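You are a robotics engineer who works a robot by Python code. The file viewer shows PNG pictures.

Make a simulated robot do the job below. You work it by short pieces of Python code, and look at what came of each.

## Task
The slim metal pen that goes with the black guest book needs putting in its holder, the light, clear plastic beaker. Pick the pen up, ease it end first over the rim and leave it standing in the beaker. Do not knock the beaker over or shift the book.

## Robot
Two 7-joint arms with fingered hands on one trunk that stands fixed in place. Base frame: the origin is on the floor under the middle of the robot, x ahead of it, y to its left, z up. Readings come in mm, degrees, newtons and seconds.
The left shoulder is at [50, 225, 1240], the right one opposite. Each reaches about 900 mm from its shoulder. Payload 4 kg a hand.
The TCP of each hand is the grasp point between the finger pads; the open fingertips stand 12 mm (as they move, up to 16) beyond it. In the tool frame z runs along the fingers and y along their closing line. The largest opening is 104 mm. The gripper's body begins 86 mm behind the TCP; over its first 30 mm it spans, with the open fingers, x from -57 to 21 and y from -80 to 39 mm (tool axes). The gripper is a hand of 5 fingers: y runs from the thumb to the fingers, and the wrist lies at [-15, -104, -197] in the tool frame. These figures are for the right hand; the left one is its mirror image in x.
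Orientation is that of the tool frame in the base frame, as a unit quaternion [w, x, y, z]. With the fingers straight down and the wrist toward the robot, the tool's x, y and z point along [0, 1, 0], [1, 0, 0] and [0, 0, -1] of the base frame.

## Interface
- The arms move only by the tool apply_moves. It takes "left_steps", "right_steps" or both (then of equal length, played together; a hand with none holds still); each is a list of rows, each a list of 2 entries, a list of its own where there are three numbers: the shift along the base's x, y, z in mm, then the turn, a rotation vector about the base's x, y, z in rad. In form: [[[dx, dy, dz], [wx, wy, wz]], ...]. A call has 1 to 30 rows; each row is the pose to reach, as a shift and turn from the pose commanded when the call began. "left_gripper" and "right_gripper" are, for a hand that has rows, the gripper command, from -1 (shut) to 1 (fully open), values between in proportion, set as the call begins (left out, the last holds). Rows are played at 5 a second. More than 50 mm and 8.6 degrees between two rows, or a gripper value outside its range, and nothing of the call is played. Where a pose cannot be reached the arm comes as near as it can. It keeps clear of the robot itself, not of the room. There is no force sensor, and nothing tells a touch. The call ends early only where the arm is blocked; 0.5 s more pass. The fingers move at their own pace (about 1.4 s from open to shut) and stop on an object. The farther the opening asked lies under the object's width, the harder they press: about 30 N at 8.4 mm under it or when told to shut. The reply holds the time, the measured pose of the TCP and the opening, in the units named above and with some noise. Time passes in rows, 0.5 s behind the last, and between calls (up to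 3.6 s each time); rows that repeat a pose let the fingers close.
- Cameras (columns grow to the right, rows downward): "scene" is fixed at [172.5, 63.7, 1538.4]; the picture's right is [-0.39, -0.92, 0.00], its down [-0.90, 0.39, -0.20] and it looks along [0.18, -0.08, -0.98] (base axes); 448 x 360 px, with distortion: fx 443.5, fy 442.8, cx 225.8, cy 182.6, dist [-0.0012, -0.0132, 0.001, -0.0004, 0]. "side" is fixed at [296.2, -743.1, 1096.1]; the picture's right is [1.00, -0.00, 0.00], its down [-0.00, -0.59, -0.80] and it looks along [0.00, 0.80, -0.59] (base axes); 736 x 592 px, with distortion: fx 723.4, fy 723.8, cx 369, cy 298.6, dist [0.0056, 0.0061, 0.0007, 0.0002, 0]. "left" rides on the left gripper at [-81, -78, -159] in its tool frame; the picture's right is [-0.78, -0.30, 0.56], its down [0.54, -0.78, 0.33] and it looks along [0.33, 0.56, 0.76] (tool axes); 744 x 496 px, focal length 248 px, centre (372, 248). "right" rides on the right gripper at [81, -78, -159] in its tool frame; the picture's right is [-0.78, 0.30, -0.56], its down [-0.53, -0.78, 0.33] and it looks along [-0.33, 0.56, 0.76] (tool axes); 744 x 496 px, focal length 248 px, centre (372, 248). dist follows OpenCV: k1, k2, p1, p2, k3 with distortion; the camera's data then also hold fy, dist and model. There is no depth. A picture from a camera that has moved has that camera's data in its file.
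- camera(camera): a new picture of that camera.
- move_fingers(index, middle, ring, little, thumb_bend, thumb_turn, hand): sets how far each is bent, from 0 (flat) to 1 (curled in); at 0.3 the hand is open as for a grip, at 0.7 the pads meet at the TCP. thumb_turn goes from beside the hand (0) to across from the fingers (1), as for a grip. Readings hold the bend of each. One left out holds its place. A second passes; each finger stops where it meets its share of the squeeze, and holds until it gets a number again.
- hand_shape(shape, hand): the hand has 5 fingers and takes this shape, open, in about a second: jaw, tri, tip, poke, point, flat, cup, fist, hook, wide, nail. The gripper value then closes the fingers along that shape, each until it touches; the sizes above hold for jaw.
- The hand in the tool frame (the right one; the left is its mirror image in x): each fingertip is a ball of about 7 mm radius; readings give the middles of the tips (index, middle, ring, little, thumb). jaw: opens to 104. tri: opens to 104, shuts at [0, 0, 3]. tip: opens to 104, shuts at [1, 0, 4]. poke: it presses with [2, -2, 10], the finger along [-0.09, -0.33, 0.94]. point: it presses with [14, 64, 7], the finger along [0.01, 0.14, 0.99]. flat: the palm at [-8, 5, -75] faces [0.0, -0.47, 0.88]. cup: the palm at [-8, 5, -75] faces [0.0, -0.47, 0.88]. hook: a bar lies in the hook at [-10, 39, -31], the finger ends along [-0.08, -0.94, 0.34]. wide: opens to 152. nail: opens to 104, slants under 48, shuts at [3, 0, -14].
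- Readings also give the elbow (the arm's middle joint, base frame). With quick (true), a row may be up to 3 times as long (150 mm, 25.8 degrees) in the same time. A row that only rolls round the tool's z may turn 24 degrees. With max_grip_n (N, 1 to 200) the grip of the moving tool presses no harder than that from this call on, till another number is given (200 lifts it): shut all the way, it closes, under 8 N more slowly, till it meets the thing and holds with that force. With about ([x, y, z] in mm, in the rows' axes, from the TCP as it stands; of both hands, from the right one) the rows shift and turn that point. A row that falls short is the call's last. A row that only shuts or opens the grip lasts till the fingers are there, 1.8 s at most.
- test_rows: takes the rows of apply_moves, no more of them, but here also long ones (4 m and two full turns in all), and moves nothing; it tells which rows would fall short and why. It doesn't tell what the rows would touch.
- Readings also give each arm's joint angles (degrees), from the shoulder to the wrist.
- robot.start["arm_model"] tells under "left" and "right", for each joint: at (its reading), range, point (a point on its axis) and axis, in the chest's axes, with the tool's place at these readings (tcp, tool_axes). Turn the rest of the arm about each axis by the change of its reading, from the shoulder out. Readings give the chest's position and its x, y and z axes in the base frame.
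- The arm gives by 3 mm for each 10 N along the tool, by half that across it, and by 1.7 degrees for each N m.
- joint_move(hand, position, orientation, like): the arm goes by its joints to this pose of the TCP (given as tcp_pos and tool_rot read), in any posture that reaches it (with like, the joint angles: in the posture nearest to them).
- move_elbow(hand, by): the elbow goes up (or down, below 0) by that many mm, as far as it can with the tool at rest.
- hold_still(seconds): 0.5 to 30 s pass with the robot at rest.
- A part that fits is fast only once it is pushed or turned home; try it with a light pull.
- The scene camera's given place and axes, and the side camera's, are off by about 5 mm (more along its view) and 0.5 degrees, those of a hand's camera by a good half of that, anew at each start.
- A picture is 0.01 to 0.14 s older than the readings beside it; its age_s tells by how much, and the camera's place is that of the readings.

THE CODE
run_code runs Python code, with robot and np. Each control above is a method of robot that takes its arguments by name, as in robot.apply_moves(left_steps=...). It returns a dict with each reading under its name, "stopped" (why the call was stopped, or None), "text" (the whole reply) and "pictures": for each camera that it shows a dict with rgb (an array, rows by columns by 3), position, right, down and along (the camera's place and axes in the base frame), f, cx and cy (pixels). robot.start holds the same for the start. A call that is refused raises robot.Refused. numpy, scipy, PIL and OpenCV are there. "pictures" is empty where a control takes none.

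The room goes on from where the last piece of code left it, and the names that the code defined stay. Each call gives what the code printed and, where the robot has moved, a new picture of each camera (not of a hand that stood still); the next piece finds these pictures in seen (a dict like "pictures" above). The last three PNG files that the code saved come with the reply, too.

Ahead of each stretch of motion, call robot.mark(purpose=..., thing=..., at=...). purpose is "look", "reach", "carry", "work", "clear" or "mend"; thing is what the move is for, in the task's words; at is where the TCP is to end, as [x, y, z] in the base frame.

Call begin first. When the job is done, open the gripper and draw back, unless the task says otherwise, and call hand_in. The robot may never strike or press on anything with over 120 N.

Request:
begin()

```text
The code runs in /workdir/runs/start0.
time_s: 0.0
left_tcp_pos: [452.5, 230.4, 741.5]
left_tool_rot: [0.0, 0.707, 0.707, -0.001]
left_gripper_width: 103.4
left_shape: jaw
left_bend: [0.3, 0.3, 0.3, 0.3, 0.3, 0.97]
left_fingertips: [[-6.2, 57.8, 3.0], [11.1, 59.0, 4.6], [28.1, 60.1, -0.2], [43.5, 57.3, -18.5], [-0.4, -59.3, 1.7]]
left_joint angles: [-4.9, 25.9, -17.6, 109.9, 7.0, -62.5, 27.1]
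left_elbow: [42.0, 370.9, 920.7]
right_tcp_pos: [415.3, -201.1, 826.2]
right_tool_rot: [0.0, 0.707, 0.707, -0.001]
right_gripper_width: 103.8
right_shape: jaw
right_bend: [0.3, 0.3, 0.3, 0.3, 0.3, 0.97]
right_fingertips: [[5.8, 57.9, 3.4], [-11.3, 59.5, 4.4], [-28.1, 59.4, 0.1], [-42.9, 57.5, -18.7], [0.5, -59.1, 1.2]]
right_joint angles: [-8.1, 17.4, -12.0, 127.0, 3.4, -79.4, 20.1]
right_elbow: [25.9, -327.1, 904.7]
chest position: [0.4, 0.1, 1240.1]
chest axes: [[1.0, 0.0, 0.0], [0.0, 1.0, 0.0], [0.0, 0.0, 1.0]]
at 0 s; pictures: scene, right, left, side
```

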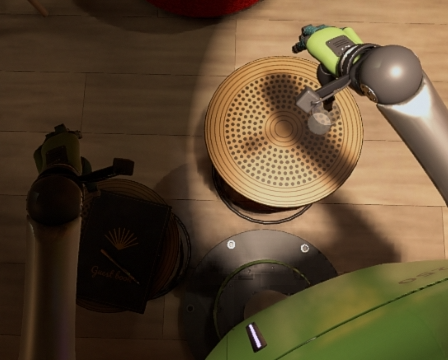

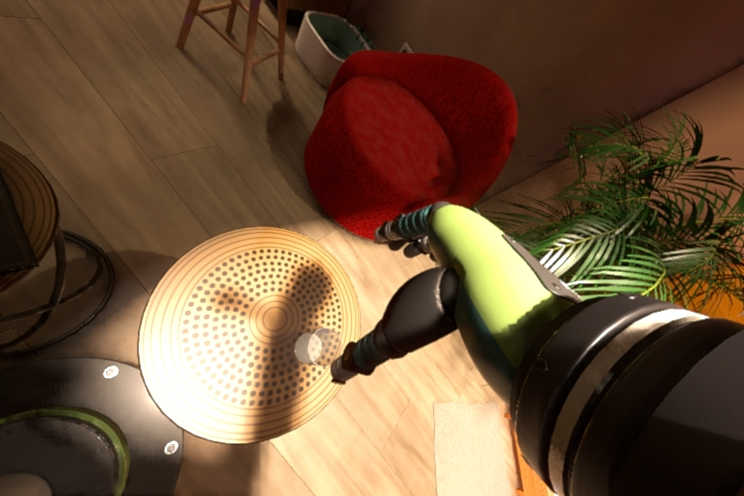

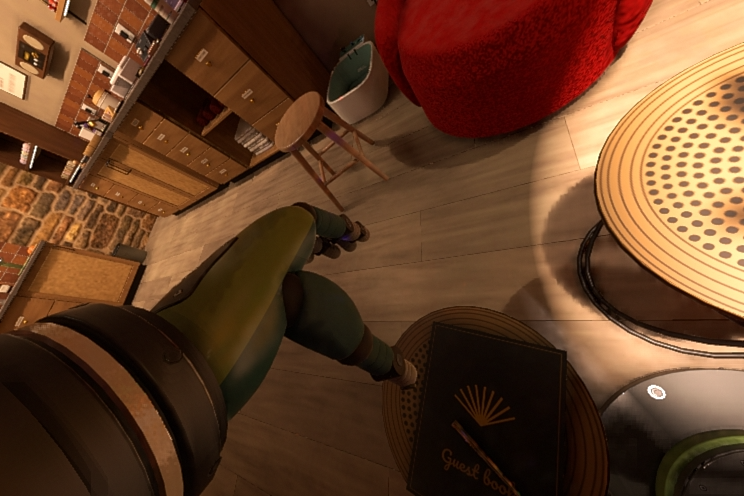

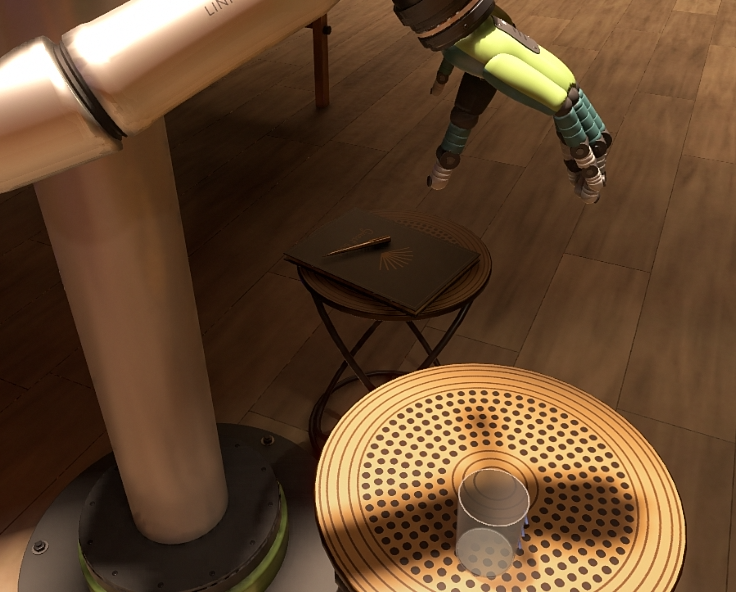

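```python
import numpy as np, cv2
from PIL import Image
S=robot.start
print(S.keys())
for k,p in S['pictures'].items():
    print(k,{a:(b if a!='rgb' else b.shape) for a,b in p.items()})
print(S['arm_model'])
def crop(p,box,sc,name,gain=1.0,gamma=1.0):
    im=p['rgb'][box[1]:box[3],box[0]:box[2]].astype(float)/255
    im=np.clip((im*gain),0,1)**gamma
    im=cv2.resize((im*255).astype(np.uint8),None,fx=sc,fy=sc,interpolation=cv2.INTER_CUBIC)
    Image.fromarray(im).save(name)
P=S['pictures']
crop(P['scene'],(60,170,200,330),6,'a.png',2,0.7)
crop(P['side'],(270,190,510,330),5,'b.png',2,0.7)
crop(P['left'],(370,290,630,496),4,'c.png',2,0.7)
```

```text
dict_keys(['stopped', 'text', 'time_s', 'left_tcp_pos', 'left_tool_rot', 'left_gripper_width', 'left_shape', 'left_bend', 'left_fingertips', 'left_joint angles', 'left_elbow', 'right_tcp_pos', 'right_tool_rot', 'right_gripper_width', 'right_shape', 'right_bend', 'right_fingertips', 'right_joint angles', 'right_elbow', 'chest position', 'chest axes', 'pictures', 'arm_model'])
scene {'position': array([ 172.5,   63.7, 1538.4]), 'right': array([-0.393 , -0.9195,  0.    ]), 'down': array([-0.9018,  0.3854, -0.1954]), 'along': array([ 0.1796, -0.0768, -0.9807]), 'f': 443.5, 'cx': 225.8, 'cy': 182.6, 'fy': 442.8, 'dist': array([-0.0012, -0.0132,  0.001 , -0.0004,  0.    ]), 'model': 'radial', 'age_s': 0.088, 'rgb': (360, 448, 3)}
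right {'position': array([ 337.7, -120.2,  985. ]), 'right': array([ 0.2958, -0.7758,  0.5573]), 'down': array([-0.7772, -0.5347, -0.3319]), 'along': array([ 0.5556, -0.335 , -0.7611]), 'f': 247.7, 'cx': 372.0, 'cy': 248.0, 'age_s': 0.031, 'rgb': (496, 744, 3)}
left {'position': array([372. , 148.5, 900.4]), 'right': array([-0.2956, -0.7762, -0.557 ]), 'down': array([-0.7759,  0.5352, -0.3339]), 'along': array([ 0.5573,  0.3335, -0.7604]), 'f': 247.7, 'cx': 372.0, 'cy': 248.0, 'age_s': 0.042, 'rgb': (496, 744, 3)}
side {'position': array([ 296.2, -743.1, 1096.1]), 'right': array([ 1.    , -0.0024,  0.    ]), 'down': array([-0.0014, -0.5937, -0.8047]), 'along': array([ 0.002 ,  0.8047, -0.5937]), 'f': 723.4, 'cx': 369.0, 'cy': 298.6, 'fy': 723.8, 'dist': array([0.0056, 0.0061, 0.0007, 0.0002, 0.    ]), 'model': 'radial', 'age_s': 0.073, 'rgb': (592, 736, 3)}
{'left': {'at': [-4.86, 25.86, -17.6, 109.91, 7.01, -62.48, 27.11], 'range': [[-66.0, 170.0], [-23.0, 147.0], [-147.0, 147.0], [2.0, 144.0], [-164.0, 164.0], [-115.0, 115.0], [-172.0, 172.0]], 'point': [[50.0, 155.0, 0.0], [50.0, 225.0, 0.0], [42.0, 270.8, -94.1], [42.1, 372.2, -318.1], [143.0, 335.9, -325.2], [346.9, 245.2, -301.4], [380.0, 245.1, -345.3]], 'axis': [[0.0, -1.0, 0.0], [0.9964, 0.0, -0.0846], [0.0762, -0.4362, 0.8966], [-0.3364, -0.8577, -0.3887], [-0.9085, 0.4043, -0.106], [-0.3642, -0.8901, -0.2742], [-0.6018, 0.0002, 0.7987]], 'slides': [False, False, False, False, False, False, False], 'tcp': [451.3, 230.1, -498.6], 'tool_axes': [[0.0002, 1.0, -0.0001], [1.0, -0.0002, -0.0001], [-0.0001, -0.0001, -1.0]]}, 'right': {'at': [-8.14, 17.37, -11.98, 126.99, 3.43, -79.44, 20.11], 'range': [[-66.0, 170.0], [-23.0, 147.0], [-147.0, 147.0], [2.0, 144.0], [-164.0, 164.0], [-115.0, 115.0], [-172.0, 172.0]], 'point':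 [[50.0, -155.0, 0.0], [50.0, -225.0, 0.0], [35.8, -256.3, -99.2], [21.9, -325.5, -334.7], [120.8, -292.2, -309.0], [311.1, -216.4, -217.2], [344.1, -216.4, -261.2]], 'axis': [[0.0, -1.0, 0.0], [-0.9899, 0.0, 0.1415], [-0.1351, -0.2985, -0.9448], [0.2469, -0.9336, 0.2597], [0.8477, 0.3379, 0.4089], [0.2745, -0.9391, 0.2069], [0.6016, -0.0001, -0.7988]], 'slides': [False, False, False, False, False, False, False], 'tcp': [415.4, -201.4, -414.5], 'tool_axes': [[0.0001, 1.0, 0.0], [1.0, -0.0001, -0.0002], [-0.0002, 0.0, -1.0]]}}
at 0 s; pictures: a.png, b.png, c.png
```

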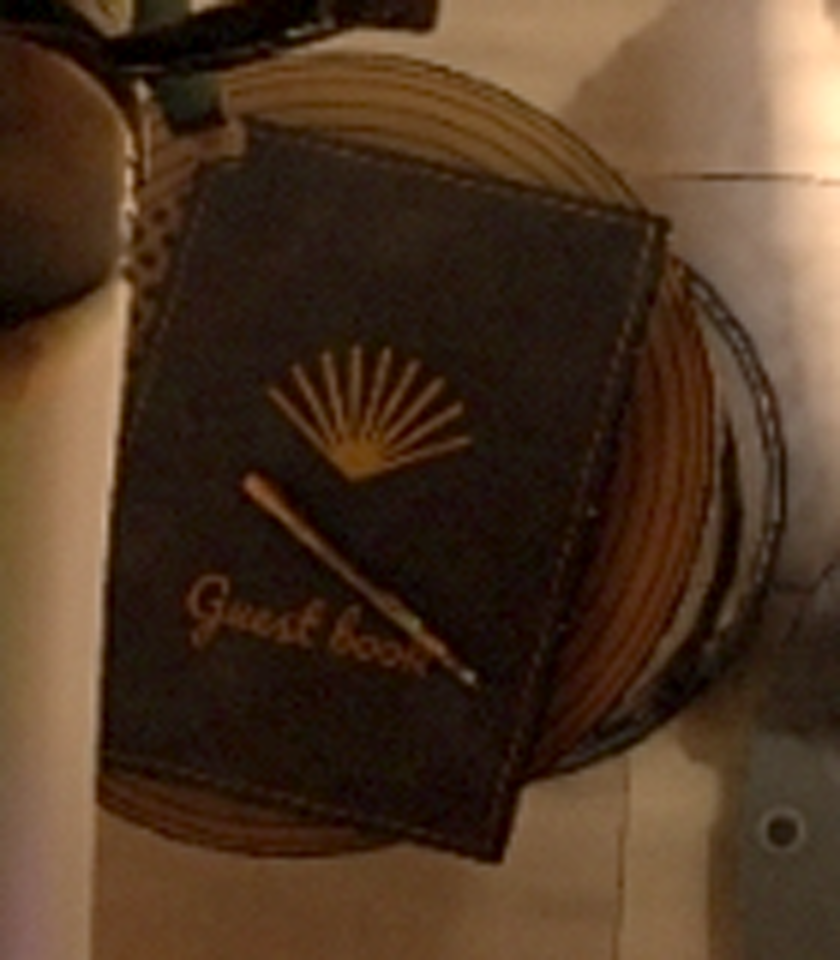

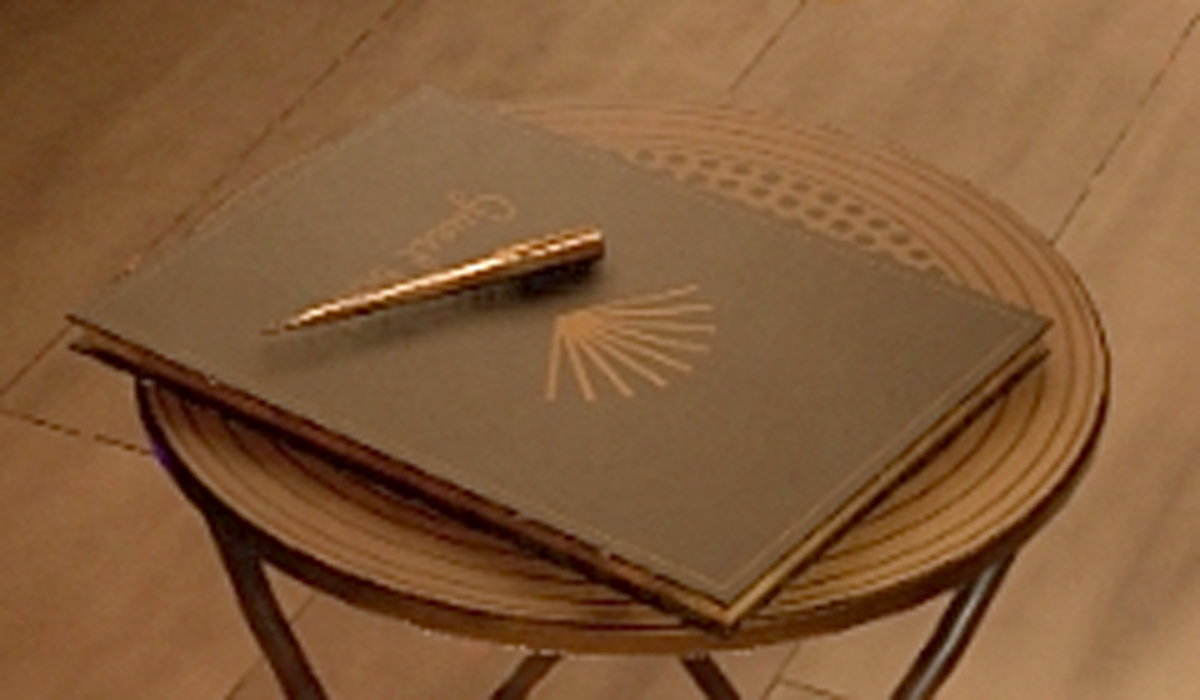

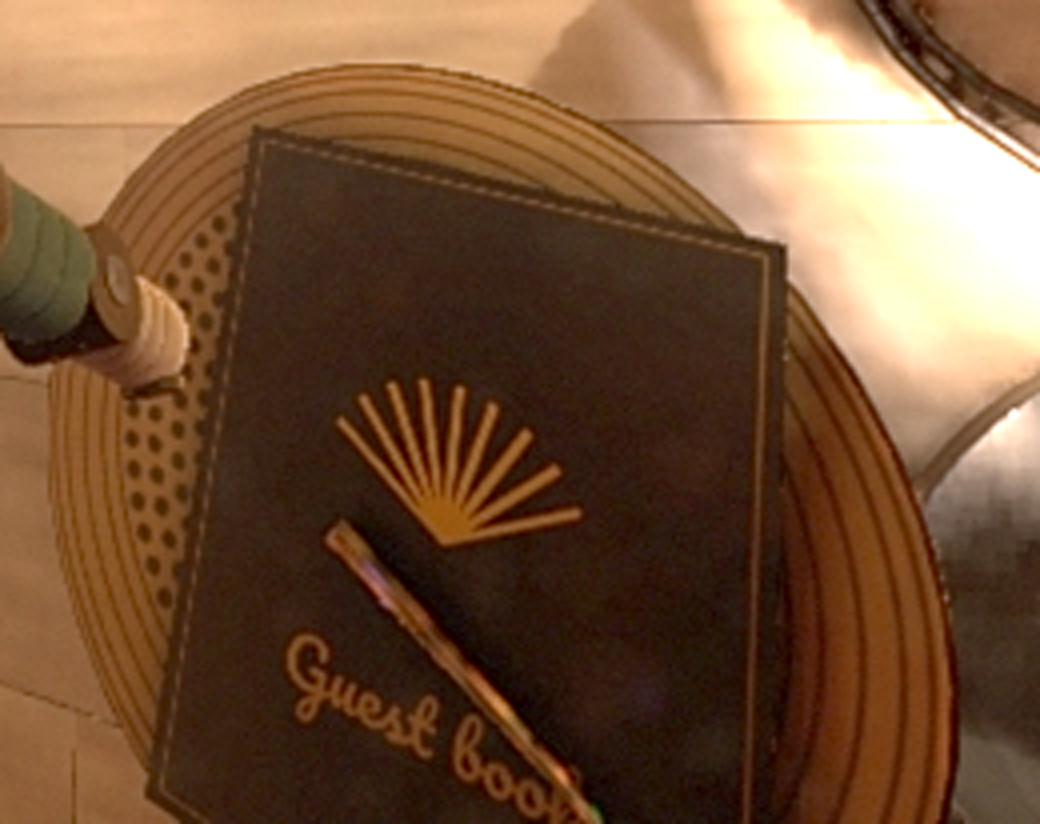

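```python
def ray(p,u,v):
    fy=p.get('fy',p['f'])
    x=(u-p['cx'])/p['f']; y=(v-p['cy'])/fy
    if 'dist' in p:
        K=np.array([[p['f'],0,p['cx']],[0,fy,p['cy']],[0,0,1]])
        x,y=cv2.undistortPoints(np.array([[[u,v]]],float),K,np.array(p['dist']))[0,0]
    d=p['right']*x+p['down']*y+p['along']
    return np.array(p['position'],float),d/np.linalg.norm(d)
def proj(p,X):
    X=np.atleast_2d(X)-p['position']
    c=np.stack([X@p['right'],X@p['down'],X@p['along']],1)
    fy=p.get('fy',p['f'])
    K=np.array([[p['f'],0,p['cx']],[0,fy,p['cy']],[0,0,1]])
    return cv2.projectPoints(c,np.zeros(3),np.zeros(3),K,np.array(p.get('dist',np.zeros(5)),float))[0][:,0]
def tri(obs):
    A=np.zeros((3,3));b=np.zeros(3);R=[]
    for p,u,v in obs:
        o,d=ray(p,u,v);M=np.eye(3)-np.outer(d,d);A+=M;b+=M@o;R.append((o,M))
    X=np.linalg.solve(A,b)
    return X.round(1),[round(float(np.linalg.norm(M@(X-o))),1) for o,M in R]
def onz(p,u,v,z):
    o,d=ray(p,u,v);return (o+d*(z-o[2])/d[2]).round(1)
def uc(box,sc,x,y): return (box[0]+(x+0.5)/sc-0.5, box[1]+(y+0.5)/sc-0.5)
sc_=lambda x,y:(P['scene'],*uc((60,170),6,x,y))
si_=lambda x,y:(P['side'],*uc((270,190),5,x,y))
le_=lambda x,y:(P['left'],*uc((370,290),4,x,y))
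print('corner far-right',tri([sc_(668,217),si_(730,603),le_(786,245)]))
print('corner far-left',tri([si_(1052,322),le_(254,127)]))
print('corner near-right',tri([sc_(502,860),si_(67,317)]))
print('corner near-left',tri([si_(425,85),le_(146,795)]))
print('fan',tri([sc_(355,481),si_(562,318),le_(447,547)]))
print('pen butt',tri([sc_(248,481),si_(603,243),le_(335,529)]))
print('pen tip',tri([sc_(480,688),si_(262,334)]))
crop(P['scene'],(280,80,360,160),10,'a.png',1,1)
crop(P['side'],(430,450,560,590),7,'b.png',1,1)
crop(P['right'],(270,300,370,400),9,'c.png',1,1)
```

```text
corner far-right (array([372.3, 128.8, 431.2]), [2.8, 3.3, 1.5])
corner far-left (array([490. , 290.9, 427.7]), [2.6, 2.6])
corner near-right (array([156.5, 284. , 434.3]), [2.7, 2.7])
corner near-left (array([273.9, 452.7, 427.9]), [1.9, 1.9])
fan (array([322.2, 288.2, 431.2]), [2.0, 1.5, 1.8])
pen butt (array([338.1, 326.3, 437.4]), [1.9, 2.6, 1.1])
pen tip (array([222.8, 267.5, 438.2]), [2.4, 2.4])
at 0 s; pictures: a.png, b.png, c.png
```

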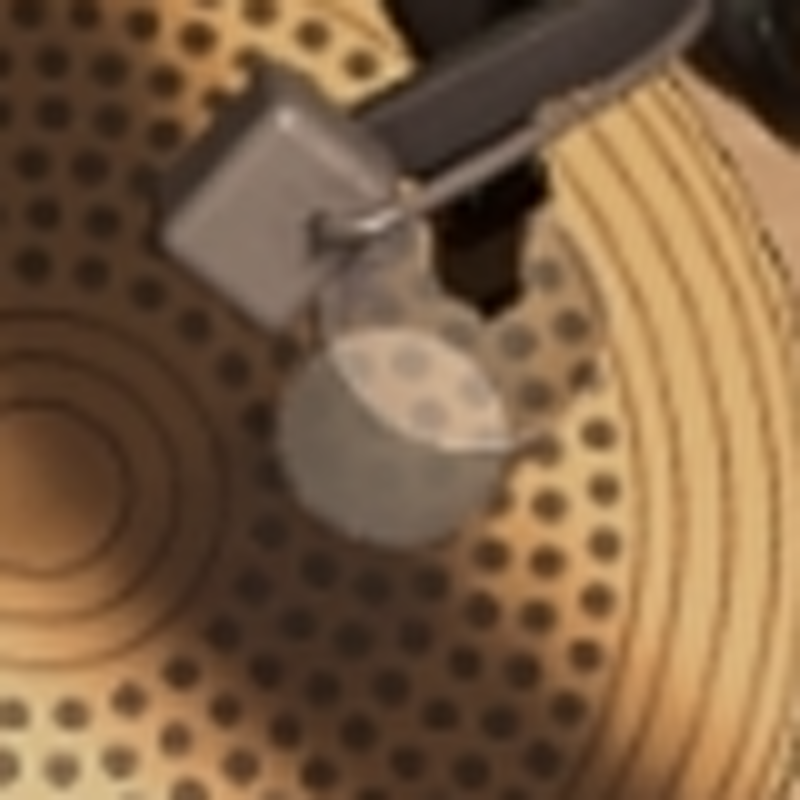

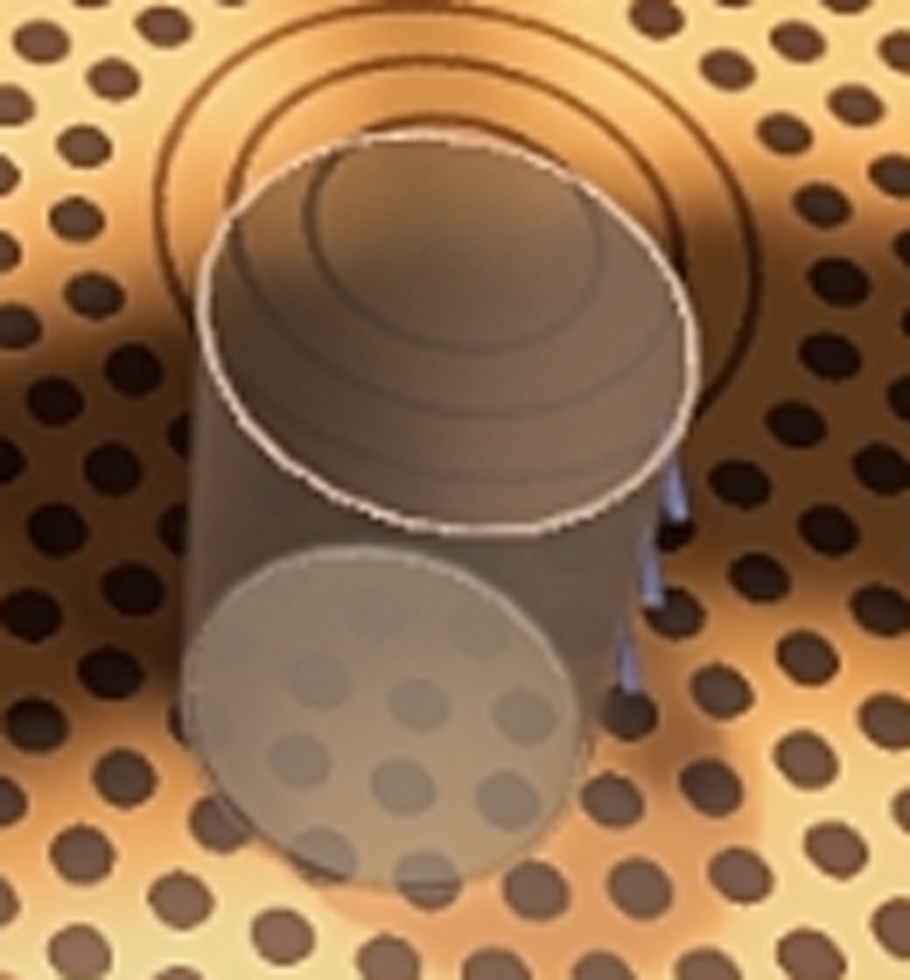

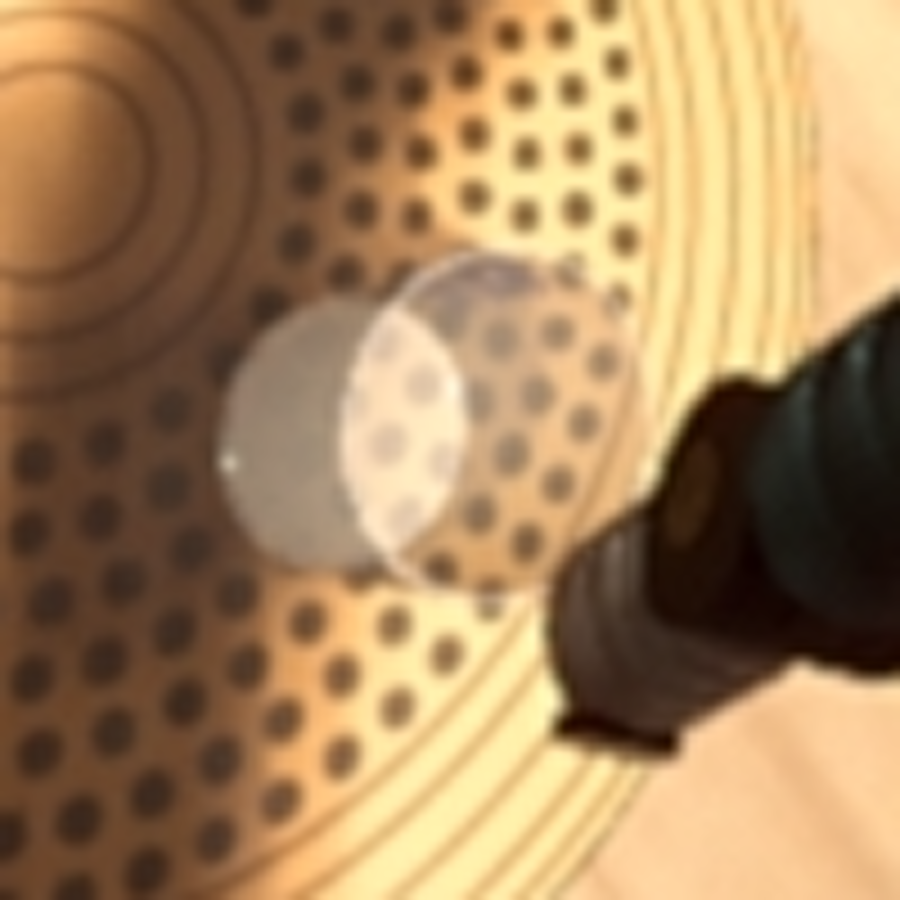

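```python
sc2=lambda x,y:(P['scene'],*uc((280,80),10,x,y))
si2=lambda x,y:(P['side'],*uc((430,450),7,x,y))
ri2=lambda x,y:(P['right'],*uc((270,300),9,x,y))
print('base',tri([sc2(393,437),si2(383,718),ri2(343,435)]))
print('rim',tri([sc2(465,310),si2(449,332),ri2(494,422)]))
print('table centre',tri([sc2(45,487),si2(456,235),ri2(43,168)]))
from scipy.optimize import least_squares
rimpts=[si2(*q) for q in [(202,300),(232,213),(330,148),(430,132),(550,167),(660,255),(695,360),(665,455),(570,520),(490,532),(380,512),(280,455),(220,385)]]
rimpts+=[ri2(*q) for q in [(343,430),(365,345),(430,272),(490,250),(365,520),(420,582),(480,596),(640,370)]]
rimpts+=[sc2(*q) for q in [(322,300),(345,375),(400,430),(470,448),(530,440),(605,320)]]
def res(q,pts):
    return [np.linalg.norm(onz(p,u,v,q[2])[:2]-q[:2])-q[3] for p,u,v in pts]
def onz(p,u,v,z):
    o,d=ray(p,u,v);return (o+d*(z-o[2])/d[2])
r=least_squares(res,[410,-250,620,30],args=(rimpts,));print(r.x,r.fun.round(1))
bp=[si2(*q) for q in [(186,700),(230,595),(360,547),(490,585),(580,720),(540,845),(410,890),(260,835)]]+[ri2(*q) for q in [(220,440),(260,335),(350,298),(440,340),(467,420),(430,525),(340,572),(255,535)]]+[sc2(*q) for q in [(278,435),(330,345),(400,328),(480,370),(506,440),(460,525),(390,547),(310,512)]]
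r=least_squares(res,[410,-250,520,30],args=(bp,));print(r.x,r.fun.round(1))
```

```text
base (array([ 419.7, -301.5,  449.3]), [2.2, 4.7, 3.5])
rim (array([ 420.7, -301. ,  536.4]), [3.3, 4.8, 3.0])
table centre (array([ 443.1, -212.7,  449. ]), [2.7, 4.8, 4.4])
[ 419.40875863 -301.1882506   536.94728015   32.82394306] [ 4.2  3.7  1.8  0.7 -2.  -3.3 -3.6 -2.5 -0.7  0.3  1.5  3.   4.2 -0.4
  1.5  3.5  4.4 -3.1 -4.2 -5.2  1.6  1.5 -1.5 -2.3 -2.7 -1.3  0.8]
[ 420.29580479 -301.58783115  450.00400099   29.32647691] [ 4.6  3.1 -0.5 -3.9 -6.2 -3.6 -0.3  3.1 -0.1  3.7  3.7  2.9  1.  -1.8
 -3.5 -3.3 -0.6  0.6  1.9  1.7  0.7 -1.2 -1.1 -1. ]
at 0 s; pictures: none, as the robot has not moved
```

```python
from scipy.spatial.transform import Rotation as Rot, Slerp
def q2R(q): return Rot.from_quat([q[1],q[2],q[3],q[0]])
def R2q(R):
    x,y,z,w=R.as_quat(); return [w,x,y,z]
AM=S['arm_model']; CH=np.array(S['chest position'])
def fk(h,q):
    m=AM[h]; T=np.eye(4); pts=[]
    for i in range(7):
        a=np.array(m['axis'][i]);a=a/np.linalg.norm(a);p=np.array(m['point'][i])
        pts.append(T[:3,:3]@p+T[:3,3]+CH)
        R=Rot.from_rotvec(a*np.radians(q[i]-m['at'][i])).as_matrix()
        A=np.eye(4);A[:3,:3]=R;A[:3,3]=p-R@p;T=T@A
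    return T[:3,:3]@np.array(m['tcp'])+T[:3,3]+CH, Rot.from_matrix(T[:3,:3]@np.array(m['tool_axes']).T), np.array(pts)
def ik(h,p,R,q0,w=0.02):
    rg=np.array(AM[h]['range']);q0=np.clip(q0,rg[:,0]+.1,rg[:,1]-.1)
    def f(q):
        a,b,_=fk(h,q);return np.r_[a-p,(b*R.inv()).as_rotvec()*300,w*(q-q0)]
    r=least_squares(f,q0,bounds=(rg[:,0],rg[:,1]));return r.x,np.linalg.norm(r.fun[:6])
def interp(p0,R0,p1,R1,n):
    s=Slerp([0,1],Rot.concatenate([R0,R1]))
    return [(p0+(p1-p0)*t,s(t)) for t in np.linspace(0,1,n+1)[1:]]
def track(h,poses,q):
    for p,R in poses:
        q,e=ik(h,p,R,q)
    return q,e
def rows_from(p0,R0,poses): return [[list(map(float,p-p0)),list(map(float,(R*R0.inv()).as_rotvec()))] for p,R in poses]
R0=Rot.from_matrix(np.array([[0,1,0],[1,0,0],[0,0,-1]]).T)
Rz=lambda d:Rot.from_euler('z',d,degrees=True)
pL0=np.array(S['left_tcp_pos']);RL0=q2R(S['left_tool_rot'])
pR0=np.array(S['right_tcp_pos']);RR0=q2R(S['right_tool_rot'])
Rg=Rz(117)*R0
path=interp(pL0,RL0,np.array([280,297,520.]),Rg,15)+interp(np.array([280,297,520.]),Rg,np.array([280,297,425.]),Rg,3)
q=np.array(S['left_joint angles'])
for p,R in path:
    q,e=ik('left',p,R,q);print(p.round(),q.round(),round(e,1))
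print(robot.test_rows(left_steps=rows_from(pL0,RL0,path))['text'])
def frame(x,z):
    x=np.array(x,float);z=np.array(z,float);z/=np.linalg.norm(z);x-=z*(x@z);x/=np.linalg.norm(x)
    return Rot.from_matrix(np.array([x,np.cross(z,x),z]).T)
Rh=frame([0,0,-1],[0,-1,0])
path2=interp(np.array([280,297,425.]),Rg,np.array([280,297,520.]),Rg,2)+interp(np.array([280,297,520.]),Rg,np.array([400,-120,700.]),Rh,10)
for p,R in path2:
    q,e=ik('left',p,R,q);print(p.round(),q.round(),round(e,1))
print(robot.test_rows(left_steps=rows_from(pL0,RL0,path+path2))['text'])
```

```text
[441. 235. 727.] [ -8.  22. -16. 109.  -0. -63.  33.] 0.0
[430. 239. 712.] [-10.  18. -15. 109.  -8. -64.  39.] 0.0
[418. 244. 697.] [-12.  14. -13. 107. -15. -64.  45.] 0.0
[406. 248. 682.] [-14.  10. -12. 105. -21. -65.  51.] 0.0
[395. 253. 668.] [-15.   7. -10. 103. -27. -65.  58.] 0.0
[384. 257. 653.] [-15.   3.  -9. 101. -32. -66.  64.] 0.0
[372. 261. 638.] [-15.   1.  -7.  98. -36. -67.  71.] 0.0
[360. 266. 623.] [-15.  -2.  -5.  95. -40. -69.  78.] 0.0
[349. 270. 609.] [-15.  -4.  -3.  92. -43. -70.  84.] 0.0
[338. 275. 594.] [-14.  -7.  -1.  88. -45. -71.  91.] 0.0
[326. 279. 579.] [-12.  -8.   1.  84. -47. -73.  97.] 0.0
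[314. 284. 564.] [-11. -10.   4.  81. -48. -74. 104.] 0.0
[303. 288. 550.] [ -9. -11.   7.  77. -48. -75. 110.] 0.0
[292. 293. 535.] [ -7. -11.  10.  72. -48. -76. 116.] 0.0
[280. 297. 520.] [ -5. -12.  13.  68. -47. -77. 122.] 0.0
[280. 297. 488.] [ -2. -10.  13.  58. -48. -73. 127.] 0.0
[280. 297. 457.] [  3.  -8.  13.  45. -49. -68. 133.] 0.0
[280. 297. 425.] [ 11.  -5.  12.  25. -51. -60. 143.] 0.0
every row is in reach
left fingertips at the last pose, as now bent (base frame): [[258.0, 351.0, 422.0], [242.0, 344.0, 421.0], [227.0, 337.0, 425.0], [215.0, 328.0, 444.0], [306.0, 244.0, 423.0]]
[280. 297. 472.] [  0.  -9.  13.  52. -48. -70. 130.] 0.0
[280. 297. 520.] [ -5. -11.  13.  68. -47. -77. 122.] 0.0
[292. 255. 538.] [-13. -13.   7.  80. -43. -69. 117.] 0.0
[304. 214. 556.] [-20. -12.   2.  87. -38. -60. 114.] 0.0
[316. 172. 574.] [-25. -10.  -3.  92. -33. -50. 111.] 0.0
[328. 130. 592.] [-27.  -6.  -8.  94. -27. -40. 109.] 0.0
[340.  88. 610.] [-27.  -1. -14.  93. -22. -29. 108.] 0.0
[352.  47. 628.] [-25.   4. -20.  90. -18. -17. 109.] 0.0
[364.   5. 646.] [-20.   8. -26.  85. -17.  -5. 109.] 0.0
[376. -37. 664.] [-13.   9. -32.  77. -17.   9. 111.] 0.0
[388. -78. 682.] [ -5.   8. -37.  67. -18.  23. 112.] 0.0
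[ 400. -120.  700.] [  4.   3. -41.  54. -20.  38. 111.] 0.0
every row is in reach
left fingertips at the last pose, as now bent (base frame): [[457.0, -123.0, 706.0], [458.0, -124.0, 689.0], [459.0, -120.0, 672.0], [456.0, -101.0, 657.0], [340.0, -122.0, 700.0]]
at 0 s; pictures: scene, side
```

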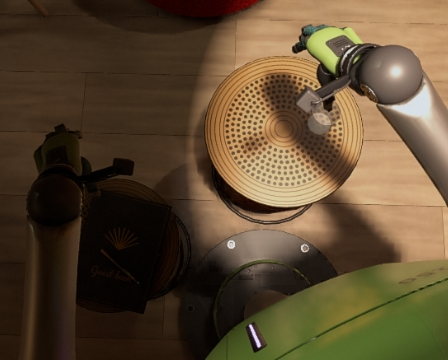

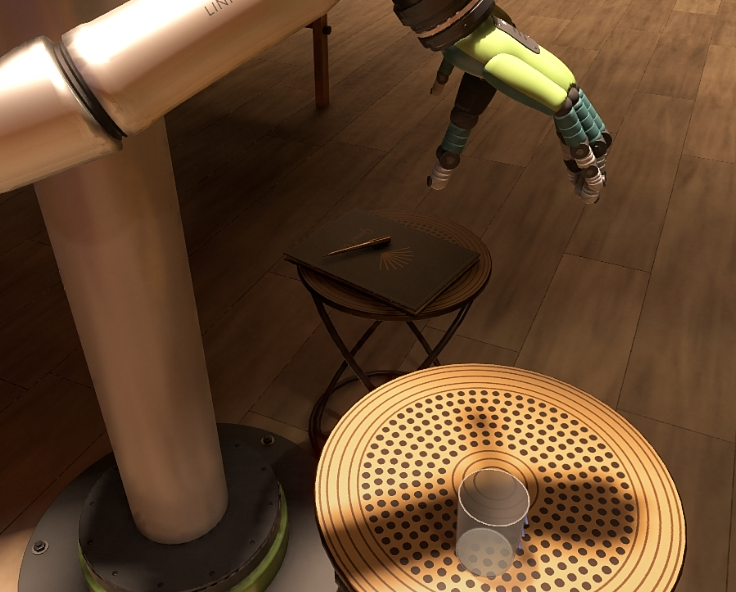

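```python
cmd={'left':(pL0.copy(),R0),'right':(pR0.copy(),R0)}
last={}
def show(r,hands=('left','right')):
    last.update(r)
    print('t',r.get('time_s'),'stopped',r.get('stopped'))
    for h in hands:
        for k in ['tcp_pos','tool_rot','gripper_width','shape','bend','fingertips','joint angles','elbow']:
            if h+'_'+k in r: print(' ',h,k,r[h+'_'+k])
def ease(n):
    t=np.linspace(0,1,n+1)[1:]; return 0.5*t+0.5*(3*t**2-2*t**3)
def seg(p0,Ra,p1,Rb,n,e=True):
    s=Slerp([0,1],Rot.concatenate([Ra,Rb]))
    ts=ease(n) if e else np.linspace(0,1,n+1)[1:]
    return [(np.array(p0,float)+(np.array(p1,float)-p0)*t,s(min(t,1))) for t in ts]
def play(left=None,right=None,**kw):
    a={}
    if left: a['left_steps']=rows_from(*cmd['left'],left)
    if right: a['right_steps']=rows_from(*cmd['right'],right)
    r=robot.apply_moves(**a,**kw)
    if left: cmd['left']=left[-1]
    if right: cmd['right']=right[-1]
    return r
gv=lambda w:-1+2*w/104
hov=np.array([281,297,490.])
robot.mark(purpose='reach',thing='pen',at=[281,297,425])
r=robot.hand_shape(shape='nail',hand='left');show(r,['left'])
r=play(left=seg(*cmd['left'],hov,Rg,18),left_gripper=gv(24));show(r,['left'])
print(r['text'])
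```

```text
t 0.9 stopped None
  left tcp_pos [452.5, 230.5, 741.5]
  left tool_rot [0.0, 0.707, 0.707, -0.001]
  left gripper_width 103.4
  left shape nail
  left bend [0.31, 0.9, 0.92, 0.92, 0.3, 0.97]
  left fingertips [[-0.8, 58.1, 2.6], [8.4, -4.0, -42.7], [24.9, -7.6, -49.9], [36.8, -9.7, -55.2], [-0.4, -59.3, 1.7]]
  left joint angles [-4.9, 25.9, -17.6, 109.9, 7.0, -62.5, 27.1]
  left elbow [42.0, 370.9, 920.7]
t 5.0 stopped None
  left tcp_pos [278.9, 296.8, 488.8]
  left tool_rot [0.002, -0.234, 0.972, -0.001]
  left gripper_width 23.2
  left shape nail
  left bend [0.71, 0.93, 0.95, 0.96, 0.5, 1.0]
  left fingertips [[-3.3, 19.9, -13.4], [8.6, -3.9, -47.2], [25.3, -6.3, -54.5], [36.2, -7.9, -62.3], [-2.9, -19.6, -15.4]]
  left joint angles [-1.3, 6.5, -17.9, 58.1, -20.3, -82.2, 141.6]
  left elbow [61.1, 260.0, 893.6]
time_s: 5.0
left_tcp_pos: [278.9, 296.8, 488.8]
left_tool_rot: [0.002, -0.234, 0.972, -0.001]
left_gripper_width: 23.2
left_shape: nail
left_bend: [0.71, 0.93, 0.95, 0.96, 0.5, 1.0]
left_fingertips: [[-3.3, 19.9, -13.4], [8.6, -3.9, -47.2], [25.3, -6.3, -54.5], [36.2, -7.9, -62.3], [-2.9, -19.6, -15.4]]
left_joint angles: [-1.3, 6.5, -17.9, 58.1, -20.3, -82.2, 141.6]
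left_elbow: [61.1, 260.0, 893.6]
right_tcp_pos: [415.3, -201.1, 826.2]
right_tool_rot: [0.0, 0.707, 0.707, -0.001]
right_gripper_width: 103.8
right_shape: jaw
right_bend: [0.3, 0.3, 0.3, 0.3, 0.3, 0.97]
right_fingertips: [[5.8, 57.9, 3.4], [-11.3, 59.5, 4.4], [-28.1, 59.4, 0.1], [-42.9, 57.5, -18.7], [0.5, -59.1, 1.2]]
right_joint angles: [-8.1, 17.4, -12.0, 127.0, 3.4, -79.4, 20.1]
right_elbow: [24.0, -327.9, 905.4]
left joints allow a turn about the tool's z of: [360.0, -110.0]
chest position: [0.4, 0.1, 1240.1]
chest axes: [[1.0, 0.0, 0.0], [0.0, 1.0, 0.0], [0.0, 0.0, 1.0]]
at 5 s; pictures: scene, left, side
```

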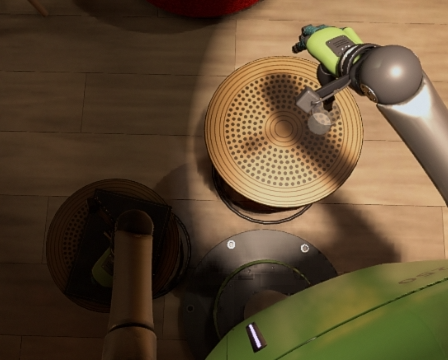

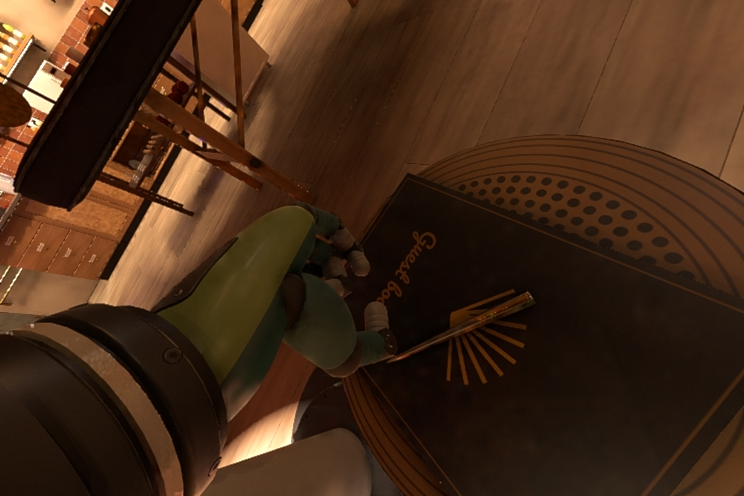

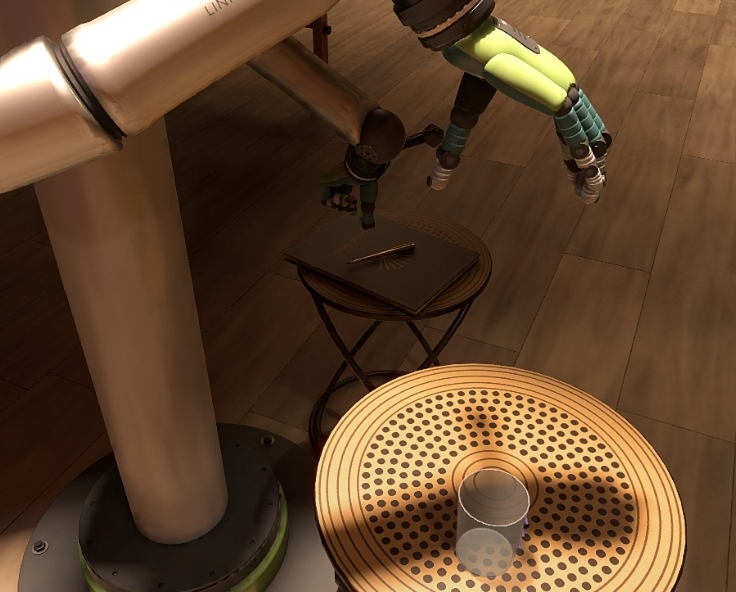

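```python
P1=dict(seen)
print({k:(v['age_s'],v['position']) for k,v in P1.items()})
r=robot.camera(camera='left');Pl=r['pictures']['left'];print(r['text'][:300])
r=robot.camera(camera='side');Ps=r['pictures']['side'];print(r['text'][:300])
crop(P1['left'],(360,250,560,400),5,'a.png',2.5,0.7)
crop(Pl,(360,250,560,400),5,'b.png',2.5,0.7)
crop(Ps,(270,170,510,330),5,'c.png',2,0.7)
```

```text
{'scene': (0.089, array([ 172.5,   63.7, 1538.4])), 'right': (0.032, array([ 337.7, -120.2,  985. ])), 'left': (0.042, array([386. , 263.8, 649.7])), 'side': (0.074, array([ 296.2, -743.1, 1096.1]))}
taken
taken
at 5 s; pictures: a.png, b.png, c.png
```

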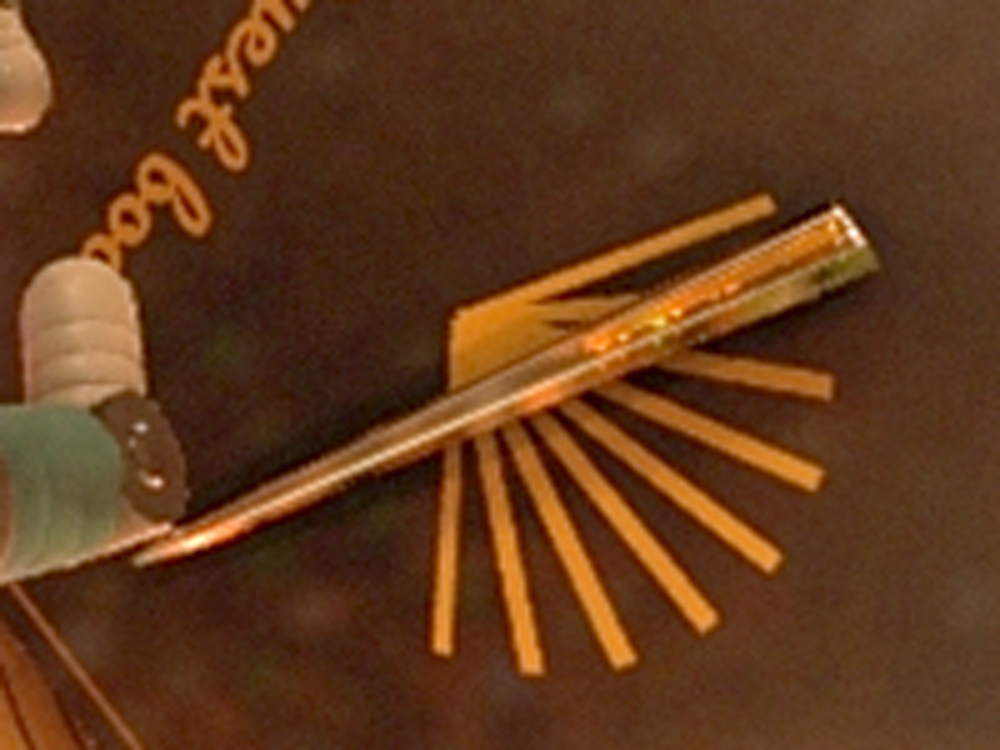

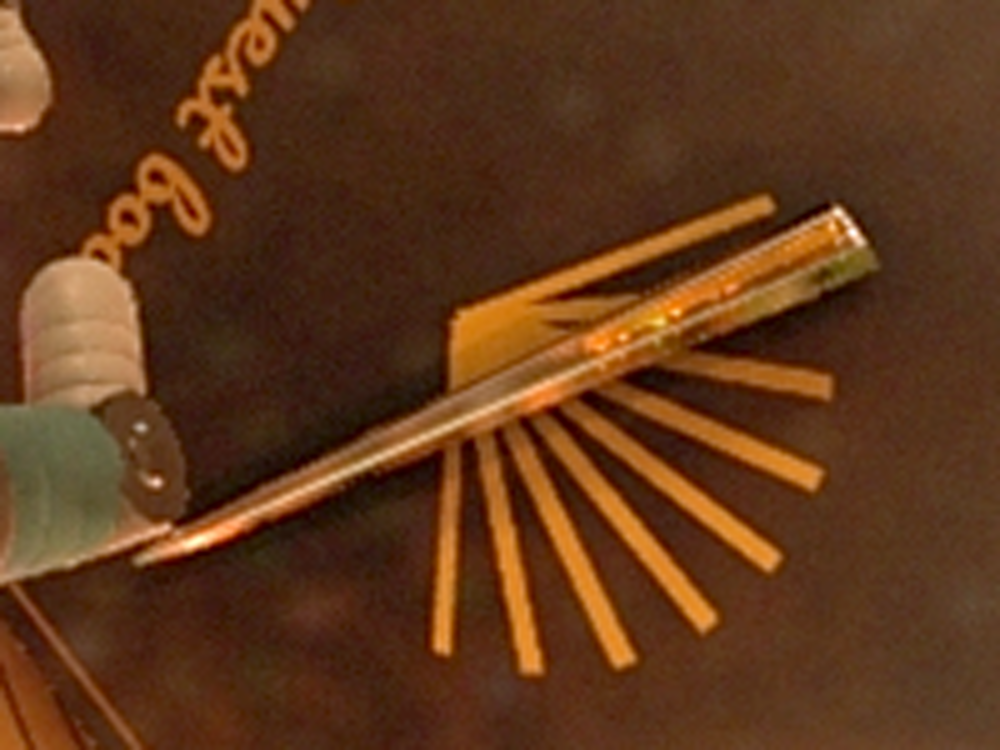

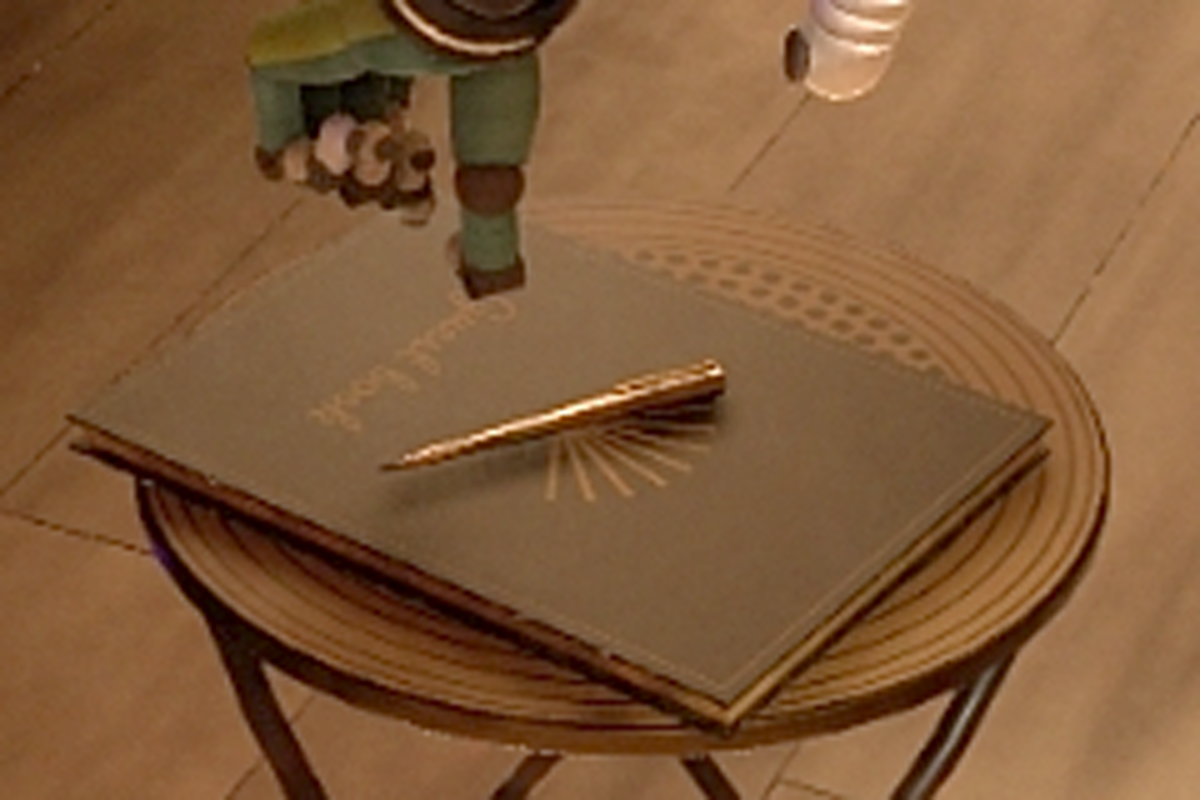

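```python
l2=lambda x,y:(Pl,*uc((360,250),5,x,y))
s2=lambda x,y:(Ps,*uc((270,170),5,x,y))
print('fan',tri([l2(453,311),le_(447,547)]),tri([l2(453,311),si_(562,318)]))
print('butt',tri([l2(859,236),s2(722,376)]),'tip',tri([l2(133,565),s2(381,469)]))
crop(Pl,(330,150,744,496),3,'a.png',2.5,0.7)
crop(P['left'],(430,370,530,450),10,'b.png',2,0.7)
crop(P['side'],(350,225,430,285),12,'c.png',2,0.7)
```

```text
fan (array([321.9, 289.3, 438.4]), [1.8, 1.8]) (array([319.4, 291.4, 429.3]), [1.5, 1.5])
butt (array([377.4, 302.6, 438. ]), [1.9, 1.9]) tip (array([261.3, 245.2, 438.2]), [0.8, 0.8])
at 5 s; pictures: a.png, b.png, c.png
```

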